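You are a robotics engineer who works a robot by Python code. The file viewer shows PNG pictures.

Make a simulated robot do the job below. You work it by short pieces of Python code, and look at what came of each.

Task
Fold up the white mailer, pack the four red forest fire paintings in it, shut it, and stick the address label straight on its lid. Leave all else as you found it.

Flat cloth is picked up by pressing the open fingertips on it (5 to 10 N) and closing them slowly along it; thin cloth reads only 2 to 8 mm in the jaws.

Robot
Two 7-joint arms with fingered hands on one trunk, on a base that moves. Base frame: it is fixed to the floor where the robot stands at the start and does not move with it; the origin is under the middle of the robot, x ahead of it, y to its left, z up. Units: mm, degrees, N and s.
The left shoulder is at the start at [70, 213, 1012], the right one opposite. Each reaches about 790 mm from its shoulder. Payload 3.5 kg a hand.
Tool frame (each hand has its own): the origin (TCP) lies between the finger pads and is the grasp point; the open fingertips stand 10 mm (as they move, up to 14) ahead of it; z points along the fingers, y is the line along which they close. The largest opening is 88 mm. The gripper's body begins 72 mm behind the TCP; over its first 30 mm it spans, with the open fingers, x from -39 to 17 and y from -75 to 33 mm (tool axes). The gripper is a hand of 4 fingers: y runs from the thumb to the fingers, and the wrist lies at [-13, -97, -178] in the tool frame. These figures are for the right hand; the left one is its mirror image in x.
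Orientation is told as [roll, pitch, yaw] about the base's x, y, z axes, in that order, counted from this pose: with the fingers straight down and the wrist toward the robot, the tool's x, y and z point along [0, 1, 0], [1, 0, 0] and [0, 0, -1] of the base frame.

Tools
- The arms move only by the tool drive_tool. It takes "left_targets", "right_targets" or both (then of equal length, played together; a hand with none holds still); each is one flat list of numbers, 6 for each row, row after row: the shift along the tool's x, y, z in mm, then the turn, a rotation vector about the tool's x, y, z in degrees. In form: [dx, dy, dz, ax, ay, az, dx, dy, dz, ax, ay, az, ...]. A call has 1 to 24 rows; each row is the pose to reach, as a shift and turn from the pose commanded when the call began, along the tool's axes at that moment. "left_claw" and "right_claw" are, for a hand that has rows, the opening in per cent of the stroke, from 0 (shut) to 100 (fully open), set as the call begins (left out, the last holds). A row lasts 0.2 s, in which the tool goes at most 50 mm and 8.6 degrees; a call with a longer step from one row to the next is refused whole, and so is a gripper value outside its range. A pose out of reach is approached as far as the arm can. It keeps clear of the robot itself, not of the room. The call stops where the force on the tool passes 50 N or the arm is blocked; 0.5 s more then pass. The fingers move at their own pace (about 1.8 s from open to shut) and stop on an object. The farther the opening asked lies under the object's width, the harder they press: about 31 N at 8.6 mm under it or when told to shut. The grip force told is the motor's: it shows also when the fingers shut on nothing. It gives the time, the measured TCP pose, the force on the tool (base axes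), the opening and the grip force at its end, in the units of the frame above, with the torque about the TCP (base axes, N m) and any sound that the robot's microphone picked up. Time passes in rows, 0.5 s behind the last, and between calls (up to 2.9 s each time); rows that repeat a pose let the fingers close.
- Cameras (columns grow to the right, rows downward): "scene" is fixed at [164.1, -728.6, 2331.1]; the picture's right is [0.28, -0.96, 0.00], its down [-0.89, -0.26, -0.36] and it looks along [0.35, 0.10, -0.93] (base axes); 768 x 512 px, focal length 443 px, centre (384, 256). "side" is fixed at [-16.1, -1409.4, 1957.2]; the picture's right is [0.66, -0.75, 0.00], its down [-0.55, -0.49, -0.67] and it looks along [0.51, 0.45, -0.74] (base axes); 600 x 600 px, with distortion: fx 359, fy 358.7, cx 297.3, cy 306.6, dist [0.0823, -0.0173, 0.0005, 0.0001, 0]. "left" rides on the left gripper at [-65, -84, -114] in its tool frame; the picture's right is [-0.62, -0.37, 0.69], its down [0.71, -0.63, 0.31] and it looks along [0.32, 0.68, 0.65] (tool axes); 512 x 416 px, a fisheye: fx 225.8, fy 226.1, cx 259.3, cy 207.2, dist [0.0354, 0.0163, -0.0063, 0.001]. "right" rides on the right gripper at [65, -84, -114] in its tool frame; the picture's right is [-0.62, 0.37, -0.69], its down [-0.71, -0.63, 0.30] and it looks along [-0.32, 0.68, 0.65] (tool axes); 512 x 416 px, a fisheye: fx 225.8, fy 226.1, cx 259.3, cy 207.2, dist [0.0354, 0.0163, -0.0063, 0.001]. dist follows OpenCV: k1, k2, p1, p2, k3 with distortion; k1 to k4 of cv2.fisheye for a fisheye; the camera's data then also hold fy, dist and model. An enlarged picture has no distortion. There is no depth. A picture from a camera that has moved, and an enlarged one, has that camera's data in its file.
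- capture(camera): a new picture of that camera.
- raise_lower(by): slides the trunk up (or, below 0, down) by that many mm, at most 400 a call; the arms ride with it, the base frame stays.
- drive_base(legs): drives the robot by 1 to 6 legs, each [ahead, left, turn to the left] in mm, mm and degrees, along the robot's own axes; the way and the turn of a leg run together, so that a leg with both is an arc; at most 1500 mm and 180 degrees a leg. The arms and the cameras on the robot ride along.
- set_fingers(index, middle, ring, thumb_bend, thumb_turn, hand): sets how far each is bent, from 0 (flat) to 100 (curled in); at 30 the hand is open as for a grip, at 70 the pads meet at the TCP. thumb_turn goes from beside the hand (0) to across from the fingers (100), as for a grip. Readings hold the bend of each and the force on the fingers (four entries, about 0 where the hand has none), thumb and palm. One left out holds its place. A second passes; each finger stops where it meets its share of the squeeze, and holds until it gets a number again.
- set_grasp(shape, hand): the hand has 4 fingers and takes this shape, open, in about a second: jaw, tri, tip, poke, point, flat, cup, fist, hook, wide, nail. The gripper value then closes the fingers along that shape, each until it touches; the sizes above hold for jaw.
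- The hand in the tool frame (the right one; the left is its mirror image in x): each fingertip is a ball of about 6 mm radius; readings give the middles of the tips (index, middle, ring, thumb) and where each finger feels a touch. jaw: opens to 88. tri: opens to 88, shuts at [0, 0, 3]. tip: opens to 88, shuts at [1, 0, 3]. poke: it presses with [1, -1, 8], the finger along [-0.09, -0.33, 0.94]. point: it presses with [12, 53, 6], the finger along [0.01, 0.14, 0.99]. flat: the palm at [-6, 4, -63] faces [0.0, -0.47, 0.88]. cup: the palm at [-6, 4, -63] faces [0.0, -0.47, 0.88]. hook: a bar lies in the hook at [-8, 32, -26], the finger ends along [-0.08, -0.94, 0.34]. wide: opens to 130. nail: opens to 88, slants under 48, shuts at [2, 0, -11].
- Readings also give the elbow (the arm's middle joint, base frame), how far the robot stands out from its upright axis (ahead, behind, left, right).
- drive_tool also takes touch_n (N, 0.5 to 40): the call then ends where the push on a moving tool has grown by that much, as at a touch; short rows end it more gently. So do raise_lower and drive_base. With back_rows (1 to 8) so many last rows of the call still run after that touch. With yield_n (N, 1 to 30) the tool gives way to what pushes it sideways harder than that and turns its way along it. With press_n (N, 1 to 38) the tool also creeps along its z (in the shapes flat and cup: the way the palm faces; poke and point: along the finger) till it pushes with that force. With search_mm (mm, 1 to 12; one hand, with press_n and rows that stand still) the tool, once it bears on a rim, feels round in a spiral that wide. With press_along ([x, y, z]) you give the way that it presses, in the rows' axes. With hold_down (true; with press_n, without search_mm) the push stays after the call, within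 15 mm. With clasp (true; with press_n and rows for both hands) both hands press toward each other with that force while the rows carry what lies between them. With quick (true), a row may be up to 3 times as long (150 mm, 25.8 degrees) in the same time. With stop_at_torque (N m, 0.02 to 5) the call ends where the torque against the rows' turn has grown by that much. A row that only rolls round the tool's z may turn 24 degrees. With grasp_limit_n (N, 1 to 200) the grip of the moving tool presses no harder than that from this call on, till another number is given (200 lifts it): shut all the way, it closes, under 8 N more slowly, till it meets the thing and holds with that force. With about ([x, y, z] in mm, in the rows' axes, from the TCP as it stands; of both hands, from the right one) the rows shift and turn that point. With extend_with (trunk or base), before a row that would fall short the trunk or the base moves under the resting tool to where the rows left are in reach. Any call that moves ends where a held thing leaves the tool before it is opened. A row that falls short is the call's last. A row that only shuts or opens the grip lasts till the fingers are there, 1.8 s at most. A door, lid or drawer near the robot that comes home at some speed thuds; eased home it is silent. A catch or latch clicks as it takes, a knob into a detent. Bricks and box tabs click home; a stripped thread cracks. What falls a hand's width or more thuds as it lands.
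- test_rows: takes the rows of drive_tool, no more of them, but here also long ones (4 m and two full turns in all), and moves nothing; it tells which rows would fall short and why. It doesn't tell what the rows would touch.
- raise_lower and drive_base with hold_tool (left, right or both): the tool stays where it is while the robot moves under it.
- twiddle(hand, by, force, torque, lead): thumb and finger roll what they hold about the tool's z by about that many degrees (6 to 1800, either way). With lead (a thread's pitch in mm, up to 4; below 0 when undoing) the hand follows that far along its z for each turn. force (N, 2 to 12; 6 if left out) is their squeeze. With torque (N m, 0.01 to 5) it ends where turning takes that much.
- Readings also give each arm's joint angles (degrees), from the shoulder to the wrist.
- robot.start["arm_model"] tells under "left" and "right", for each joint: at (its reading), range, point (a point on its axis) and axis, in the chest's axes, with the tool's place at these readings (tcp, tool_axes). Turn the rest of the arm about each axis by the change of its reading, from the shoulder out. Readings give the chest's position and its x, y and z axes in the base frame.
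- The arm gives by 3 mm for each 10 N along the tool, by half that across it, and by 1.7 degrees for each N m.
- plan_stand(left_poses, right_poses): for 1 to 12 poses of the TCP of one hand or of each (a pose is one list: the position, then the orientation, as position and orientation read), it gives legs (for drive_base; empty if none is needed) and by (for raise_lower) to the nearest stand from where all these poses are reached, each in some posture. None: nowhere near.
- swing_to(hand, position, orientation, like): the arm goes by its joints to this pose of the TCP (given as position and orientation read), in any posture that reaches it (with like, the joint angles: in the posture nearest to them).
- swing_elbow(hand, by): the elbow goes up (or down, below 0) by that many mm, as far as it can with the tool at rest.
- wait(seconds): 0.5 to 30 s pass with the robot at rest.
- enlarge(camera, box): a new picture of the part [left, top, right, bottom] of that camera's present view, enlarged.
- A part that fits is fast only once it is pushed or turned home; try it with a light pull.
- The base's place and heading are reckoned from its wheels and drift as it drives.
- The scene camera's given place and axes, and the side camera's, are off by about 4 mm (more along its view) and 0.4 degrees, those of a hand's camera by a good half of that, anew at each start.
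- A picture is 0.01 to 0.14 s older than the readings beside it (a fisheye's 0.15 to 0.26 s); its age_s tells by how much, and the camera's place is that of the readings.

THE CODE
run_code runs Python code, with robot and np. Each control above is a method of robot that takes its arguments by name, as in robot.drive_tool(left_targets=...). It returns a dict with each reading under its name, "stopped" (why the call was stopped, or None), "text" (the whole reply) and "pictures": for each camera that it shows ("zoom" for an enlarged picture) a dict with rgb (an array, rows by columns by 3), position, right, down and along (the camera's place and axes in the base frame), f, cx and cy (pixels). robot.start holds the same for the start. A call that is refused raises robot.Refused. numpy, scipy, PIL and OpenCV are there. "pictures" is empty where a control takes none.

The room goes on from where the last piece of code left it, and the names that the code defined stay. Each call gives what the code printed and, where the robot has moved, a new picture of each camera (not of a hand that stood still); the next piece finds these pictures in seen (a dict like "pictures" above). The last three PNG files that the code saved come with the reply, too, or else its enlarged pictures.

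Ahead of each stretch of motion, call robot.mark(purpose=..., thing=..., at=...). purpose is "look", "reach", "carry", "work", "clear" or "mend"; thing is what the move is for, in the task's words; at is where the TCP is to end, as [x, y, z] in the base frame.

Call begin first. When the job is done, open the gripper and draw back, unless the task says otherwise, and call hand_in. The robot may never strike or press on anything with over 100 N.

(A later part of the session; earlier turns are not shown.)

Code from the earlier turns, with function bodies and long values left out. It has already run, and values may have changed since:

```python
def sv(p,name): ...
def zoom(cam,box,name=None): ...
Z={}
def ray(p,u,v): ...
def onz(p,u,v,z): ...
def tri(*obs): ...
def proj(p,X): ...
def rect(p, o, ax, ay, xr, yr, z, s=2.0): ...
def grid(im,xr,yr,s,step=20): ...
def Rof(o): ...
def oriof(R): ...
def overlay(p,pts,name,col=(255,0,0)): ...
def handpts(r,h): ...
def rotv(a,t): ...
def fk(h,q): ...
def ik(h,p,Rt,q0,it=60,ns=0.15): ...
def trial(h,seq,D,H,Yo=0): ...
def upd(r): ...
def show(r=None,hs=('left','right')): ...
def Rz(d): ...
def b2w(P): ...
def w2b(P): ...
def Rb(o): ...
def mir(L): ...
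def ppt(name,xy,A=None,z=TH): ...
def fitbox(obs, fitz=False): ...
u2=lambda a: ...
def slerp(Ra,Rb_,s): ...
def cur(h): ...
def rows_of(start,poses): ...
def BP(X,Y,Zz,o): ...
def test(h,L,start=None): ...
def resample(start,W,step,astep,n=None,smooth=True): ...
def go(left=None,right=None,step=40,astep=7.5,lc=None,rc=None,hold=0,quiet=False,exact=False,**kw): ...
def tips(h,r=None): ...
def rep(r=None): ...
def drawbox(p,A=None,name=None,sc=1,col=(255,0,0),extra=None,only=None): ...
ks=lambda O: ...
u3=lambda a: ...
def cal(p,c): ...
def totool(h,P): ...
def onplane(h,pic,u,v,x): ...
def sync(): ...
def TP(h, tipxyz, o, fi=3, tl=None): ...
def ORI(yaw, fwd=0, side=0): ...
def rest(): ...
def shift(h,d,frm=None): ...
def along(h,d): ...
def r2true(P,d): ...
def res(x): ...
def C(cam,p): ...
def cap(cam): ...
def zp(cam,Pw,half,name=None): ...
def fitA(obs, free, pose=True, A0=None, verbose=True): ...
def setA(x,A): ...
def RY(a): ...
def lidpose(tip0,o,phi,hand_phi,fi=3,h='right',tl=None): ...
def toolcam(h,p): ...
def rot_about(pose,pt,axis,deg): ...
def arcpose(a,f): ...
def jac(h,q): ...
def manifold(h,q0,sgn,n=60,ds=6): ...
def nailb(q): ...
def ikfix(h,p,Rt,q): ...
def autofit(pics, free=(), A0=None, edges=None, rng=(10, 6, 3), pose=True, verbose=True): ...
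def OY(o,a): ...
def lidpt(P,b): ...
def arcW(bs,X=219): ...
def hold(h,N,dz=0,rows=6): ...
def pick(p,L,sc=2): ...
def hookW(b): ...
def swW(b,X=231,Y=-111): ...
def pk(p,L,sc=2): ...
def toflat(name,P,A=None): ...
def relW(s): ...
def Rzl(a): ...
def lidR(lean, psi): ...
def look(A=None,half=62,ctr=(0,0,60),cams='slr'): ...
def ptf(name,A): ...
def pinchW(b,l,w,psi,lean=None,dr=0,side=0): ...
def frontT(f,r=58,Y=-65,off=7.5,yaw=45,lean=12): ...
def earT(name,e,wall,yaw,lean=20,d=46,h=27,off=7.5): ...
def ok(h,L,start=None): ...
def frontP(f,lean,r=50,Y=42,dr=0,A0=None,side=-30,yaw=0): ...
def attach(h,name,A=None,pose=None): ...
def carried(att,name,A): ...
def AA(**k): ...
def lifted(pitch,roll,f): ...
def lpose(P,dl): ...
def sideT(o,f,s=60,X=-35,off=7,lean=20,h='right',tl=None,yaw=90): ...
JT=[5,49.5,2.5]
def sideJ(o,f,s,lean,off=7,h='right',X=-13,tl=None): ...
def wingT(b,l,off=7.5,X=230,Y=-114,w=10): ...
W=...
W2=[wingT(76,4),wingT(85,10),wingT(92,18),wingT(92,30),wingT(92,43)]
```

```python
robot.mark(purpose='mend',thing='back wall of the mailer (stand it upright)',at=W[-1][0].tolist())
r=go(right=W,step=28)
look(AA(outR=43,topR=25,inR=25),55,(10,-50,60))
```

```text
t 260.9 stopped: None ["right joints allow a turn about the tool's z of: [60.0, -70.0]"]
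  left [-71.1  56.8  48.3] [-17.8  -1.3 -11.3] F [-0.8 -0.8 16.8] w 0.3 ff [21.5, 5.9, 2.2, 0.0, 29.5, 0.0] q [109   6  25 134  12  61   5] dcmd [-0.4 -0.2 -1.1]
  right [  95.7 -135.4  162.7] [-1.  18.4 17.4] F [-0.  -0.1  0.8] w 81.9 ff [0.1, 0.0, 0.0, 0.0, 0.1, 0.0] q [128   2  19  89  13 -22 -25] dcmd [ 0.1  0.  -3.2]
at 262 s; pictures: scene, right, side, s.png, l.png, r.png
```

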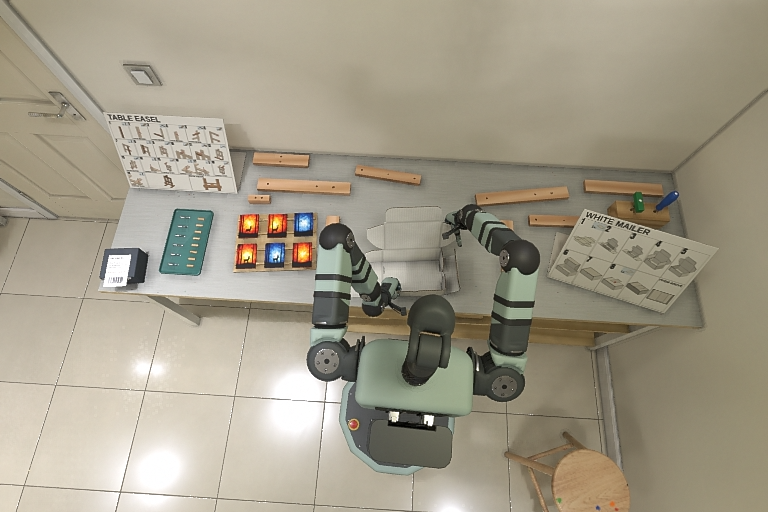

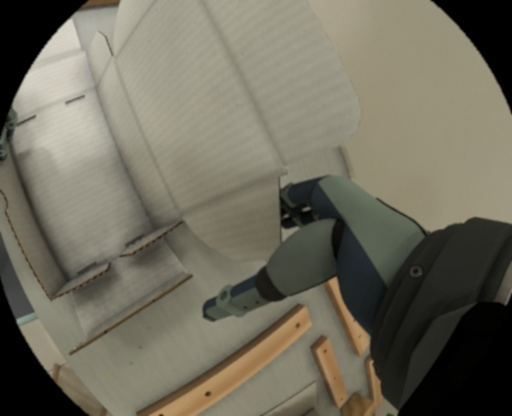

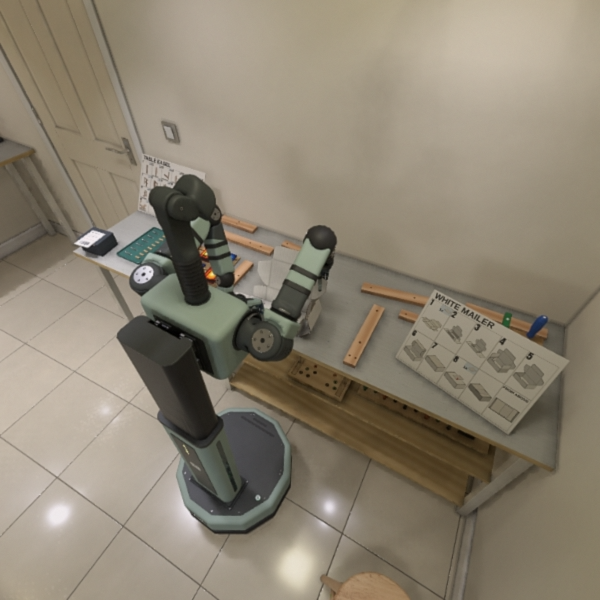

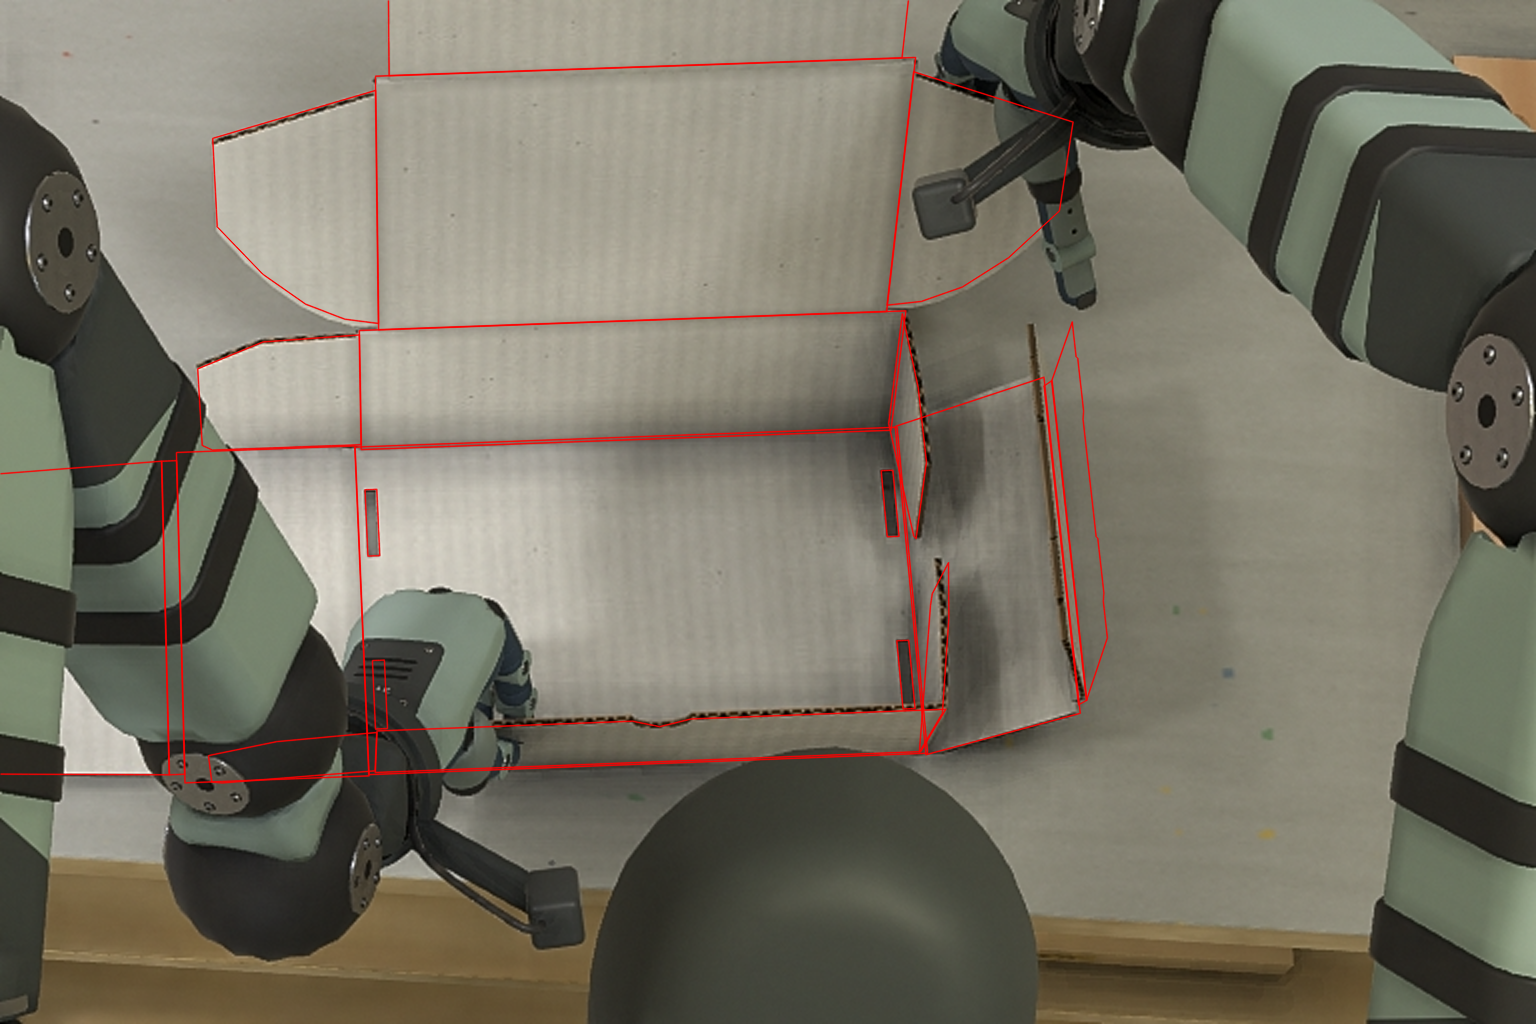

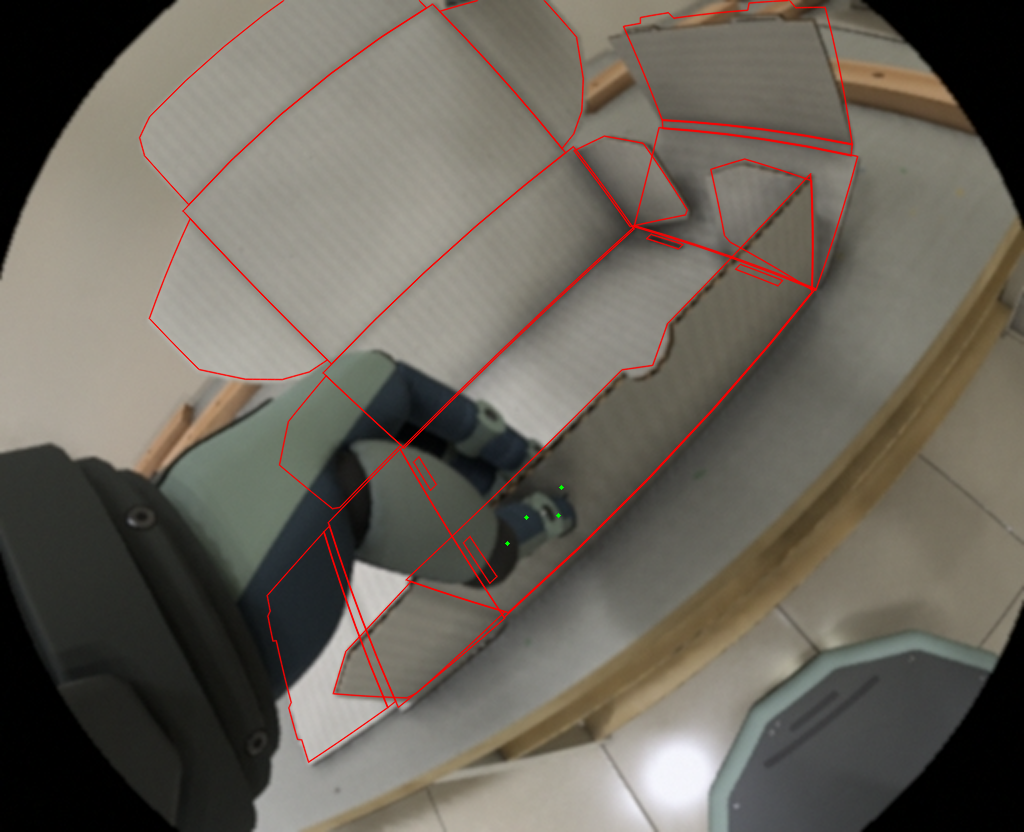

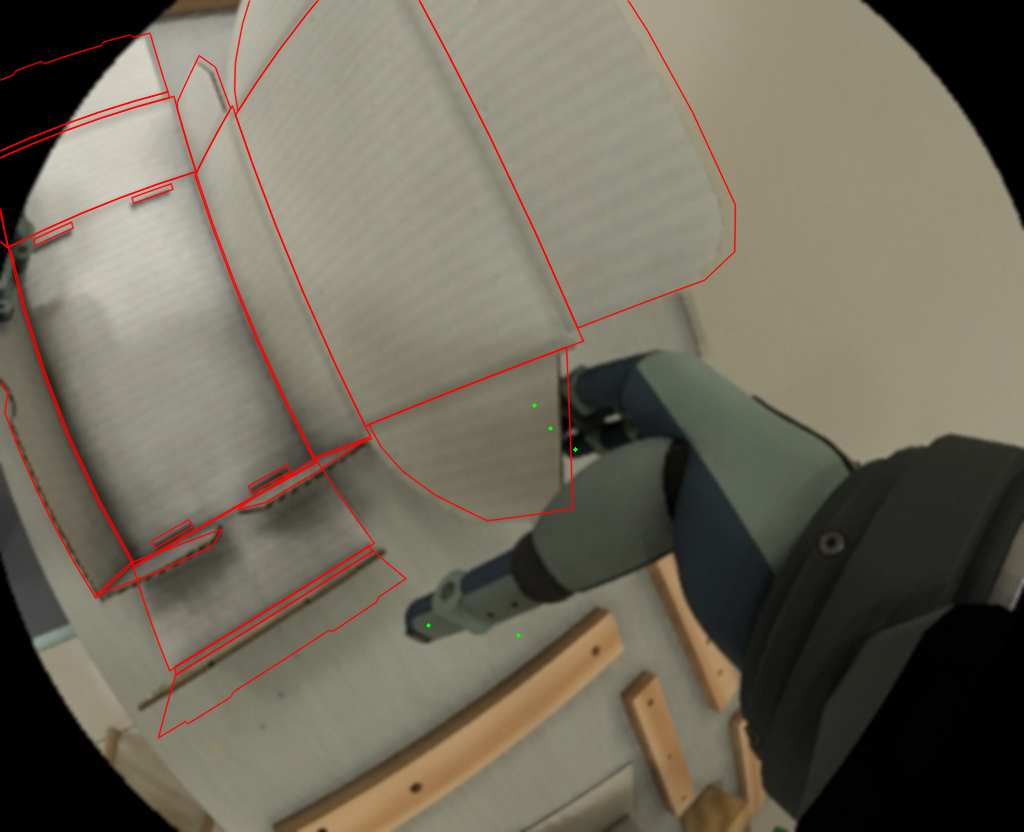

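```python
def wingT(b,l,off=7.5,X=230,Y=-114,w=10):
    A=AA(back=b,lid=l,wingR=w);ab=b+l;s1=np.clip((ab-47)/70,0,1);s2=np.clip((ab-72)/70,0,1)
    return TP('right',ppt('wingR',[X,Y],A,-off)[0],ORI(18+55*s2,-26*(1-s1),0),tl=JT)
W2=[wingT(76,4),wingT(85,10),wingT(92,14),wingT(92,22)]
assert ok('right',W2)
r=go(right=W2,step=14)
print(tips('right')[0])
look(AA(outR=43,topR=31,inR=31,back=92,lid=24,wingR=-15),55,(10,-50,60))
```

```text
t 266.0 stopped: None ["right joints allow a turn about the tool's z of: [280.0, -140.0]"]
  left [-71.5  55.7  48.6] [-17.9  -1.  -11.4] F [-3.3 -0.8 15.6] w 0.4 ff [20.2, 6.2, 2.5, 0.0, 31.2, 0.1] q [109   6  25 134  12  61   5] dcmd [-0.8 -1.4 -0.8]
  right [   4.8 -156.1  161.4] [-0.7  1.3 50.9] F [ 2.4 -0.1  1.5] w 80.5 ff [3.1, 0.1, 0.0, 0.1, 0.0, 0.0] q [137  22   9 117 -11  -6 -68] dcmd [ 0.8  0.7 -0. ]
[  34.4 -113.1  159.5]
at 266 s; pictures: scene, right, side, s.png, l.png, r.png
```

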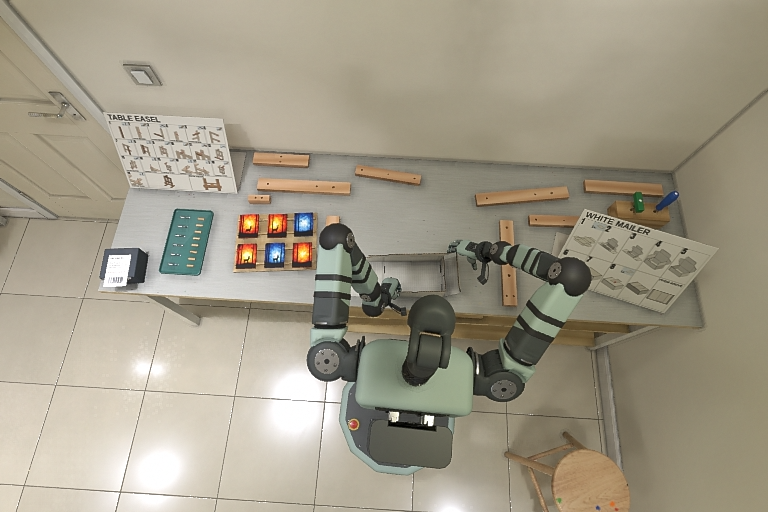

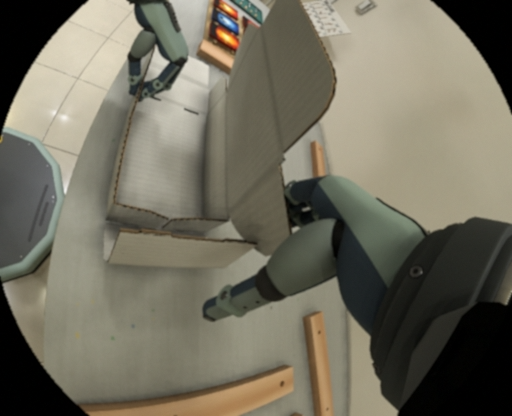

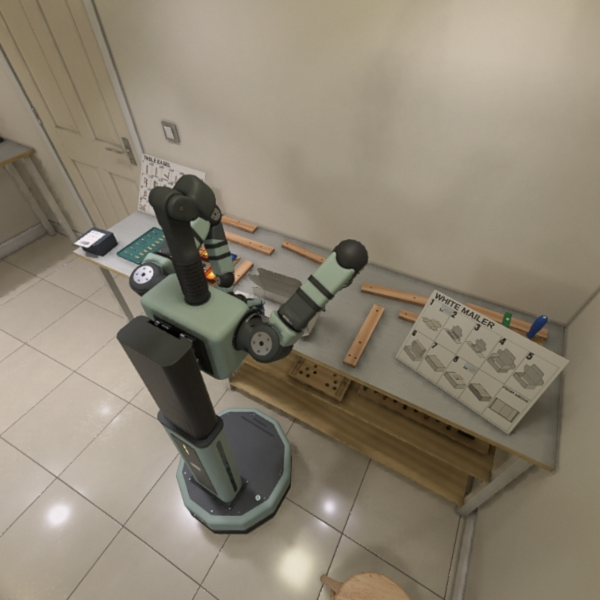

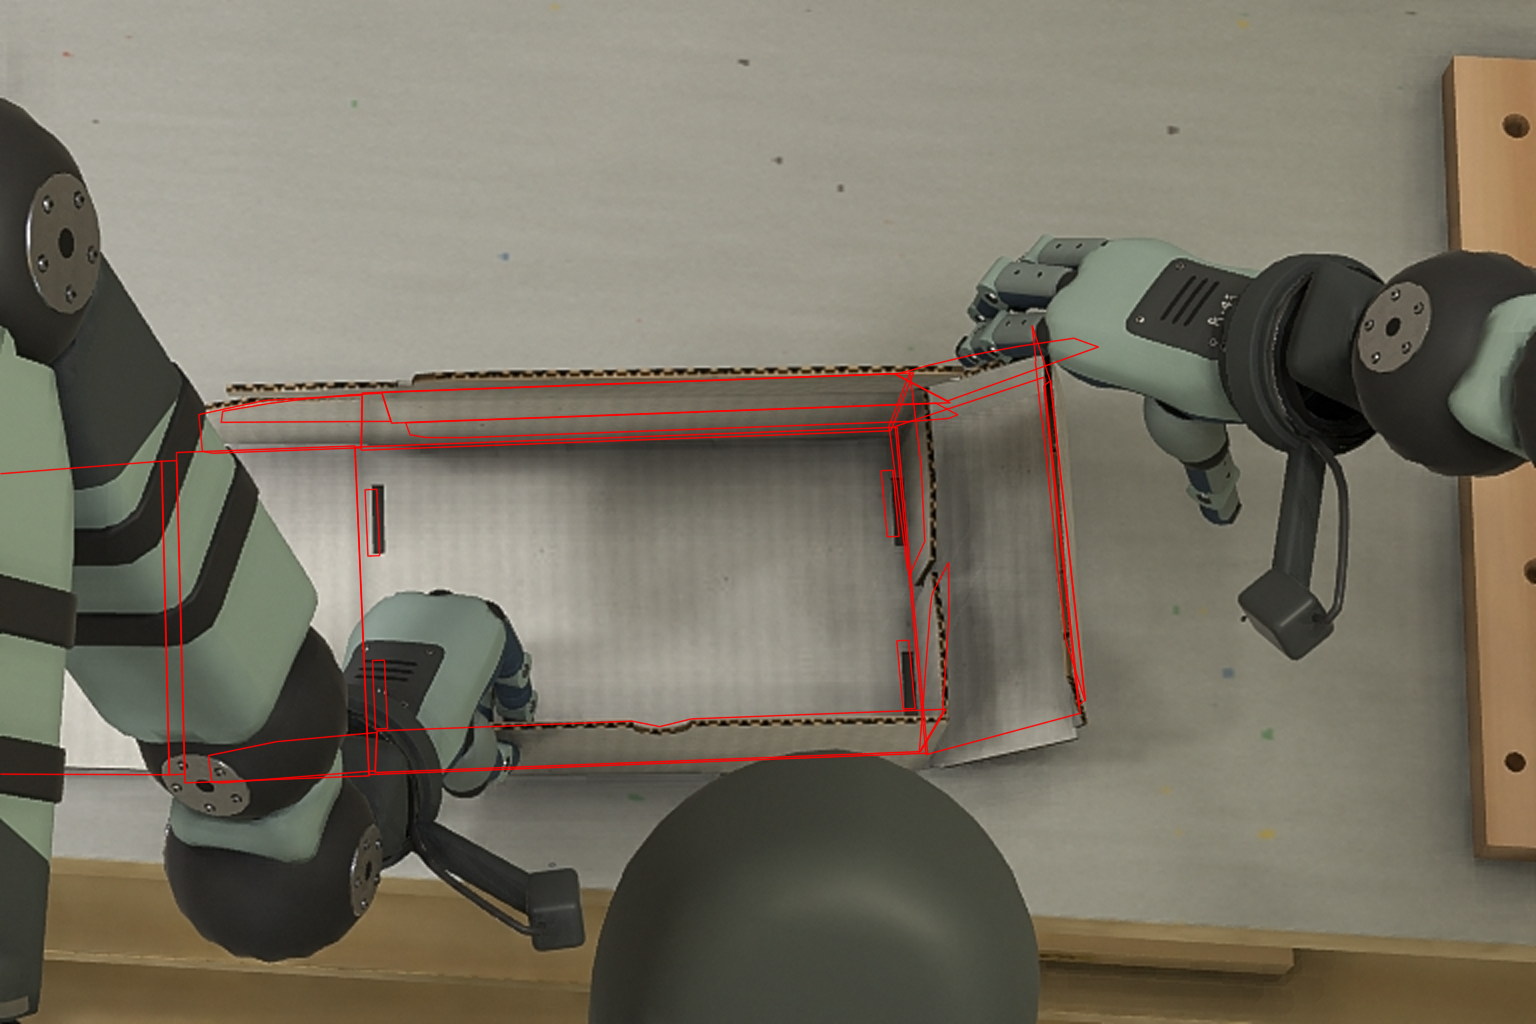

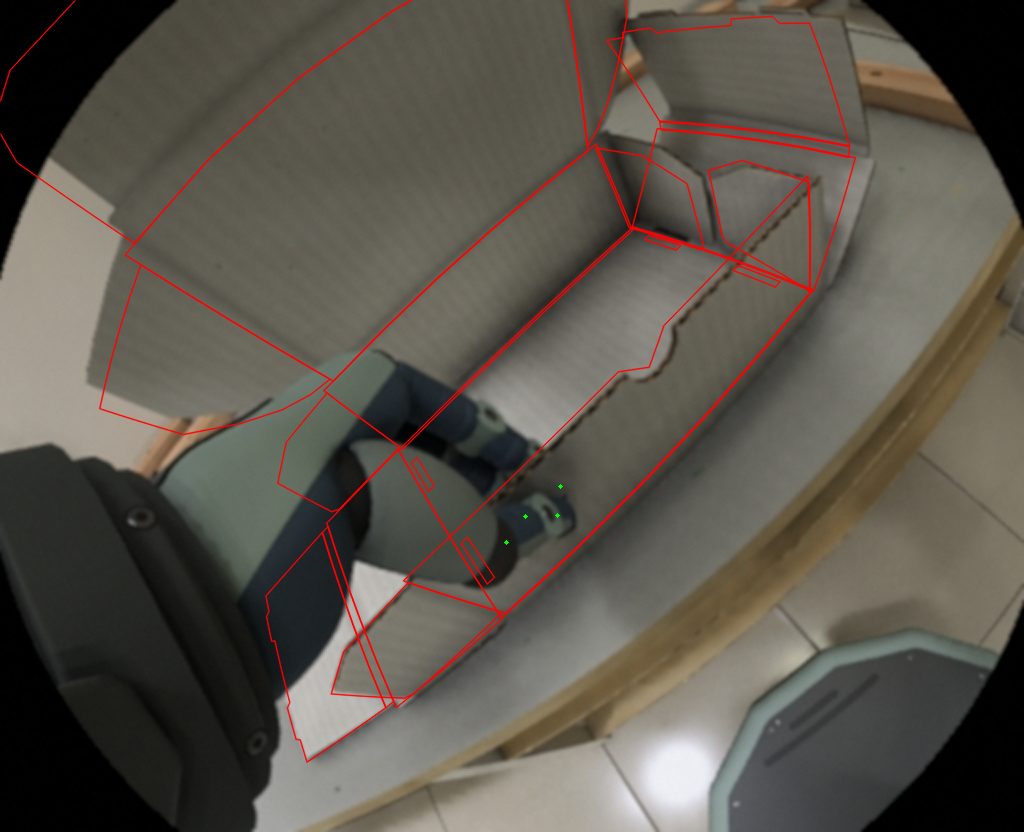

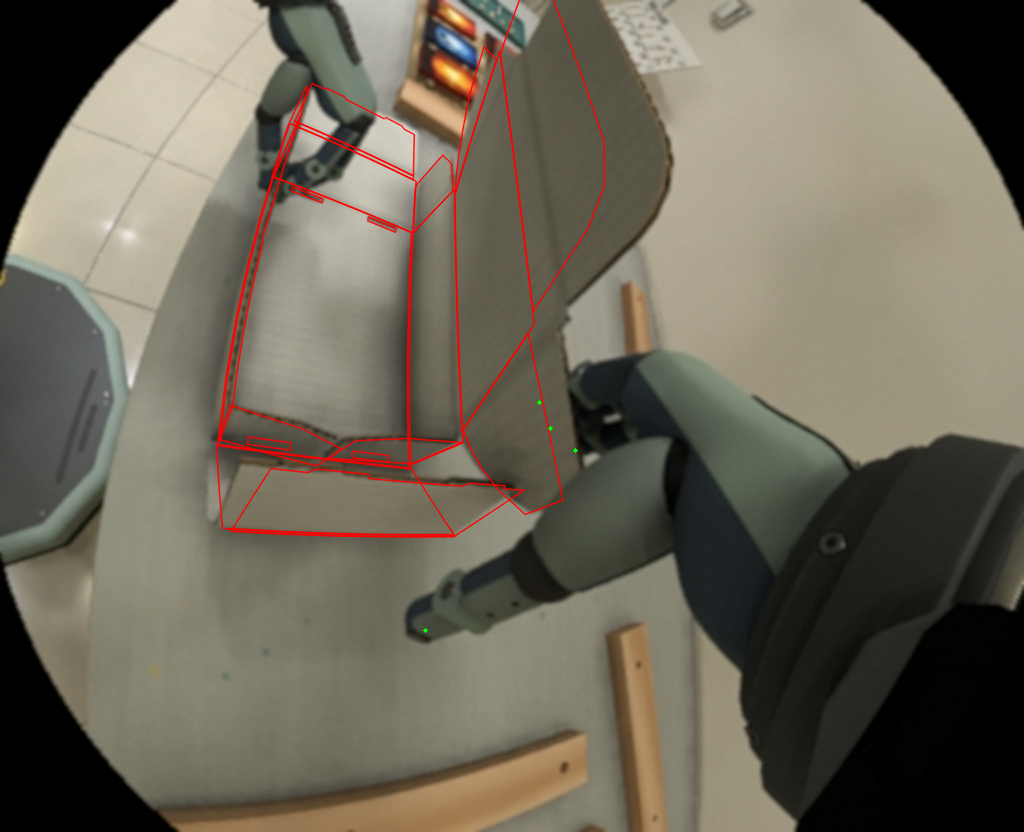

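```python
obs=pk(Z['s'],[(378,519,'bottom',(35.2,102)),(908,683,'bottom',(-35.2,-102)),(1077,741,'outR',(-67.5,-177.9)),(1068,675,'inR',(-61.1,-251.4)),(227,387,'wingL',(238,157.2)),(205,408,'beL',(117.3,167.6)),(944,718,'front',(-135.5,-105)),(935,572,'feR',(-117.3,-167.6)),(926,390,'beR',(133.1,-105)),(933,558,'beR',(117.3,-167.6))])
obs+=pk(Z['l'],[(819,178,'front',(-135.5,-105)),(308,760,'inL',(-61.1,251.4)),(846,16,'inR',(-61.1,-251.4)),(873,160,'outR',(-67.5,-177.9)),(88,381,'wingL',(238,157.2)),(109,220,'lid',(265.7,97.6)),(674,233,'bottom',(35.2,-102))])
obs+=pk(Z['r'],[(570,318,'lid',(265.7,-97.6)),(237,461,'inR',(-61.1,-251.4)),(209,521,'outR',(-67.5,-177.9)),(583,485,'wingR',(238,-157.2))])
A=AA(outR=43,topR=31,inR=31,back=90,lid=19,wingR=-15)
x,A1=fitA(obs,['front','back','lid','pitch','roll','dz','outR','inR','feR','beR','wingR'],A0=A,pose=True)
```

```text
pose [ 688.6 -715.8   16.4] angles {'front': 91.7, 'back': 91.3, 'lid': 15.0, 'pitch': -3.2, 'roll': -0.3, 'dz': 3.0, 'outR': 45.5, 'inR': 26.4, 'feR': 87.2, 'beR': 87.6, 'wingR': -14.3} 
res [ 0.6  0.3  0.9  1.9  0.1 -1.2  0.7  0.1 -0.6  0.5  0.8  1.2  0.8  0.6 -0.   0.9 -1.2 -0.9  0.  -0.  -1.2 -0.1 -0.3 -2.8 -2.8  0.1 -0.2  0.2 -1.  -0.5  0.1  1.1 -2.8  1.1  0.3 -0.6 -1.4 -0.1 -3.9
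  0.   0.4  6.2]
at 266 s; pictures: none, as the robot has not moved
```

```python
W=[wingT(90,12),wingT(84,6),wingT(77,2),wingT(73,0,off=10),wingT(72,0,off=14,X=262)]
assert ok('right',W)
r=go(right=W,step=16)
look(AA(outR=43,topR=30,inR=30,back=77,lid=2,wingR=3),55,(10,-50,60))
```

```text
t 268.8 stopped: None ["right joints allow a turn about the tool's z of: [60.0, -70.0]"]
  left [-71.   56.   48.5] [-17.9  -1.  -11.4] F [-0.6 -0.8 15.3] w 0.4 ff [20.3, 6.5, 2.9, 0.1, 30.8, 0.0] q [109   6  25 134  12  61   5] dcmd [-0.3 -1.  -0.9]
  right [  95.6 -133.6  197. ] [-1.  17.  17.6] F [ 0.1 -0.1  0.4] w 85.4 ff [0.0, 0.0, 0.0, 0.1, 0.0, 0.1] q [133   3  19  91  12 -24 -24] dcmd [-0.2  1.9 -2.3]
at 269 s; pictures: scene, right, side, s.png, l.png, r.png
```

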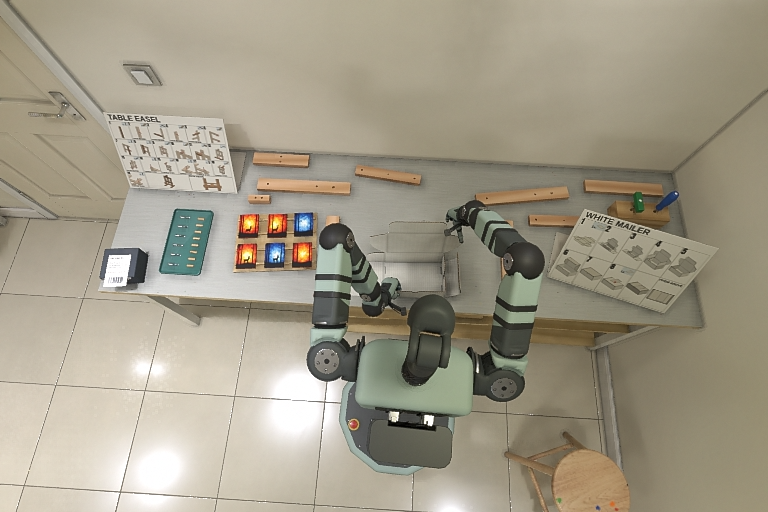

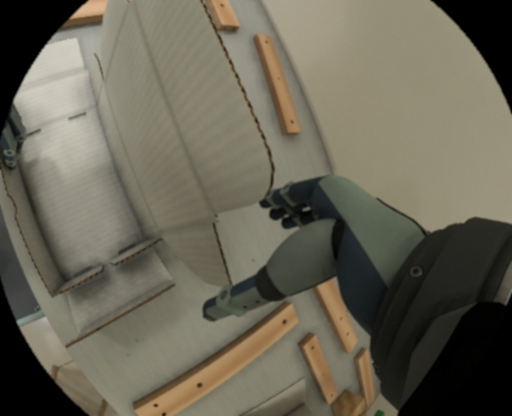

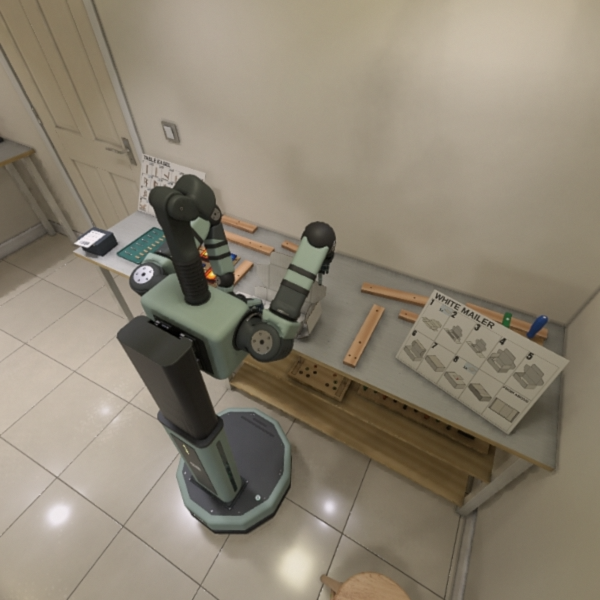

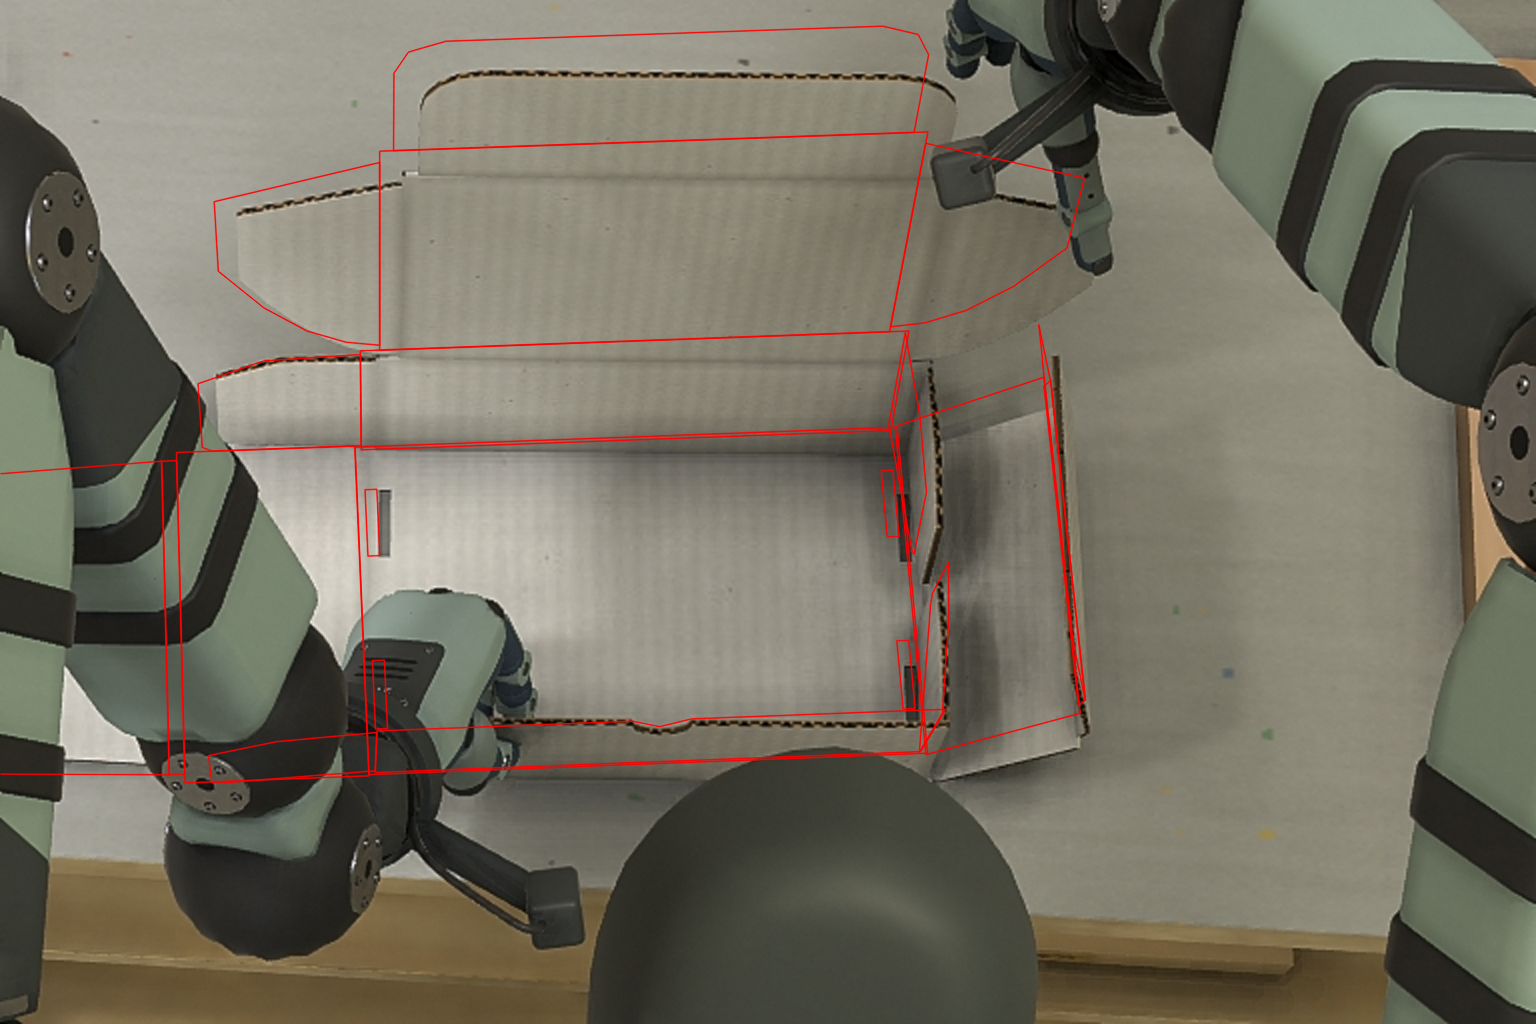

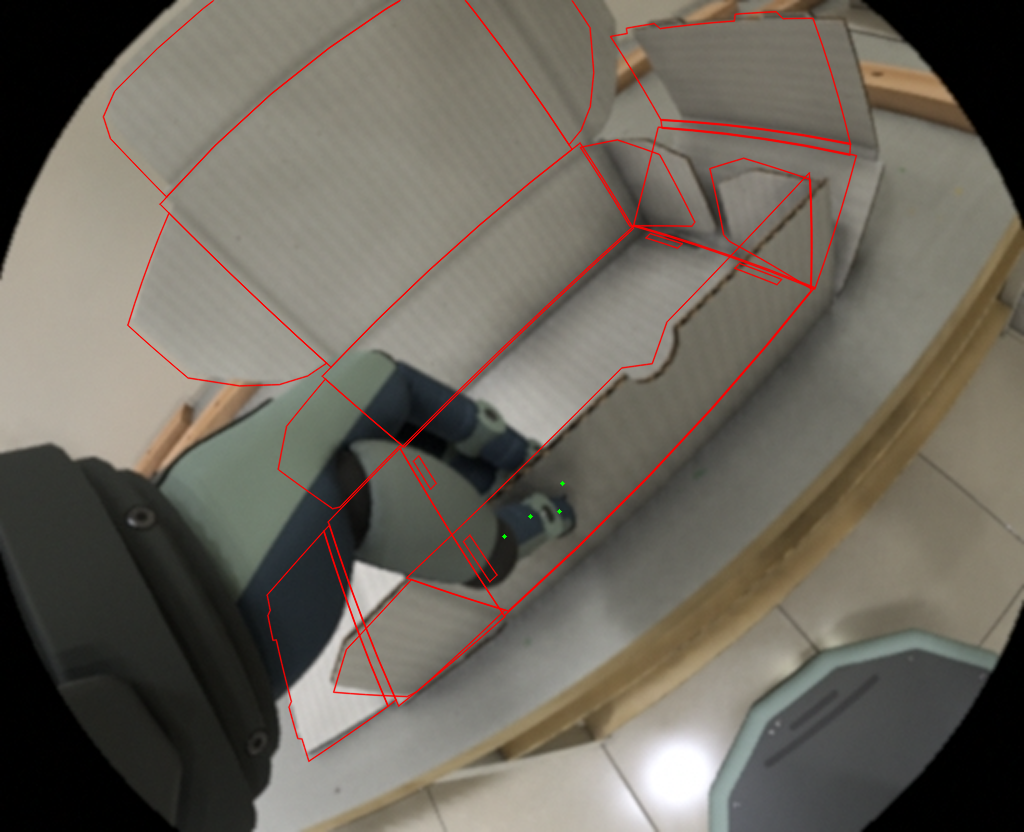

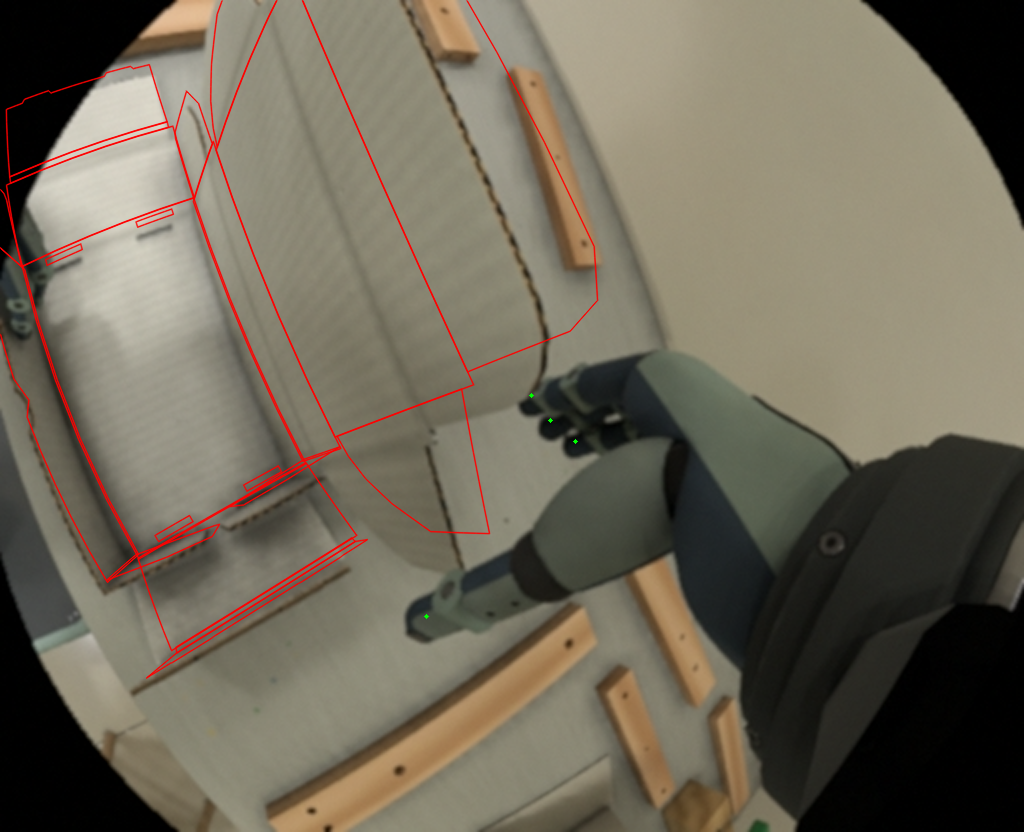

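```python
obs=pk(Z['s'],[(385,523,'bottom',(35.2,102)),(1079,749,'outR',(-67.5,-177.9)),(1073,680,'inR',(-61.1,-251.4)),(1056,356,'inR',(61.1,-251.4)),(237,213,'wingL',(238,157.2)),(402,184,'wingL',(258.8,97.6)),(217,377,'beL',(117.3,167.6)),(378,357,'beL',(133.1,105)),(949,725,'front',(-135.5,-105)),(939,583,'feR',(-117.3,-167.6)),(930,362,'beR',(133.1,-105)),(925,582,'beR',(72.9,-167.6)),(661,722,'front',(-135.5,0))])
obs+=pk(Z['l'],[(825,181,'front',(-135.5,-105)),(310,754,'inL',(-61.1,251.4)),(847,18,'inR',(-61.1,-251.4)),(884,163,'outR',(-67.5,-177.9))])
obs+=pk(Z['r'],[(428,448,'wingR',(258.8,-97.6)),(462,570,'wingR',(238,-157.2)),(133,692,'inR',(-61.1,-251.4)),(349,570,'inR',(61.1,-251.4)),(154,232,'bottom',(35.2,102))])
A=AA(outR=43,topR=30,inR=30,back=77,lid=2,wingR=3)
x,A1=fitA(obs,['front','back','lid','outR','inR','feR','beR','wingR'],A0=A,pose=True);setA(x,A1)
print(ppt('beR',[[131.1,-142]]),ppt('feR',[[-131.1,-142]]))
```

```text
pose [ 685.7 -718.2   15.1] angles {'front': 91.4, 'back': 76.7, 'lid': 6.1, 'outR': 43.0, 'inR': 30.0, 'feR': 87.1, 'beR': 88.1, 'wingR': 0.0} 
res [ 0.1  1.2  1.7  0.5  1.6 -1.1  1.3  1.2  0.1  0.3  0.7  0.5 -0.1  0.7  0.7 -0.1 -0.6  0.3 -0.   0.9 -1.2 -0.7  0.   0.3  0.5  0.4 -0.7 -2.4 -2.4 -1.9 -0.9  0.1 -0.2 -0.7 -0.1 -4.8  1.   1.7 -5.4
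  0.3 -0.1 -1.8 -0.3 -6.4]
[[  45.7 -105.2   71.9]] [[ -28.5 -105.8   64.1]]
at 269 s; pictures: none, as the robot has not moved
```

```python
W=[TP('right',[130,-140,210],ORI(28,-13),tl=JT),TP('right',[60,-175,200],ORI(55,-4),tl=JT),TP('right',[0,-178,150],ORI(80,8),tl=JT),sideJ(43,60,58,12,off=14)]
W2=[sideJ(58,60,56,10),sideJ(74,62,55,8),sideJ(87,70,54,5),sideJ(88,85,53,2),sideJ(88,98,53,0)]
W3=[sideJ(88,112,51,0,off=5),sideJ(88,130,51,0,off=4)]
assert ok('right',W+W2+W3)
robot.mark(purpose='work',thing='right side wall of the mailer',at=W3[-1][0].tolist())
r=go(right=W,step=30,quiet=True)
r=go(right=W2,step=16)
r=go(right=W3,step=7,touch_n=12)
print(tips('right'))
look(AA(outR=88,topR=64,inR=64,feR=90,beR=90),45,(0,-60,50))
```

```text
t 273.5 stopped: None ["right joints allow a turn about the tool's z of: [310.0, -100.0]"]
  left [-66.6  56.2  48.4] [-17.8  -1.1  -8.5] F [-0.6 -1.1 15.7] w 0.3 ff [19.0, 6.5, 3.0, 0.0, 29.2, 0.0] q [109   6  25 134  12  61   5] dcmd [ 0.1 -1.  -1. ]
  right [  -8.2 -101.7   77.6] [-0.2  0.8 90. ] F [ 0.5 -0.4  1.4] w 85.7 ff [0.0, 1.1, 0.0, 0.0, 0.0, 0.0] q [118  15  12 104 -19 -21 -95] dcmd [-0.2 -0.1 -1.8]
t 275.2 stopped: None ["right joints allow a turn about the tool's z of: [310.0, -100.0]"]
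  left [-67.   56.   48.2] [-17.8  -1.2  -8.5] F [-1.3 -0.6 17.8] w 0.3 ff [19.6, 6.1, 2.9, 0.0, 30.0, 0.2] q [109   6  25 134  12  61   5] dcmd [-0.2 -1.2 -1.2]
  right [  -7.6 -114.4   47.2] [-0.1  0.7 90. ] F [0.5 0.9 1. ] w 85.7 ff [0.3, 1.3, 0.0, 0.0, 0.1, 0.0] q [113  16  11 100 -20 -20 -98] dcmd [ 0.4 -3.  -1.1]
[[ -12.3  -64.2   44.8]
 [   0.9  -64.6   43.5]
 [  15.5  -64.8   46.4]
 [  -7.8 -164.5   47.5]]
at 275 s; pictures: scene, right, side, s.png, l.png, r.png
```

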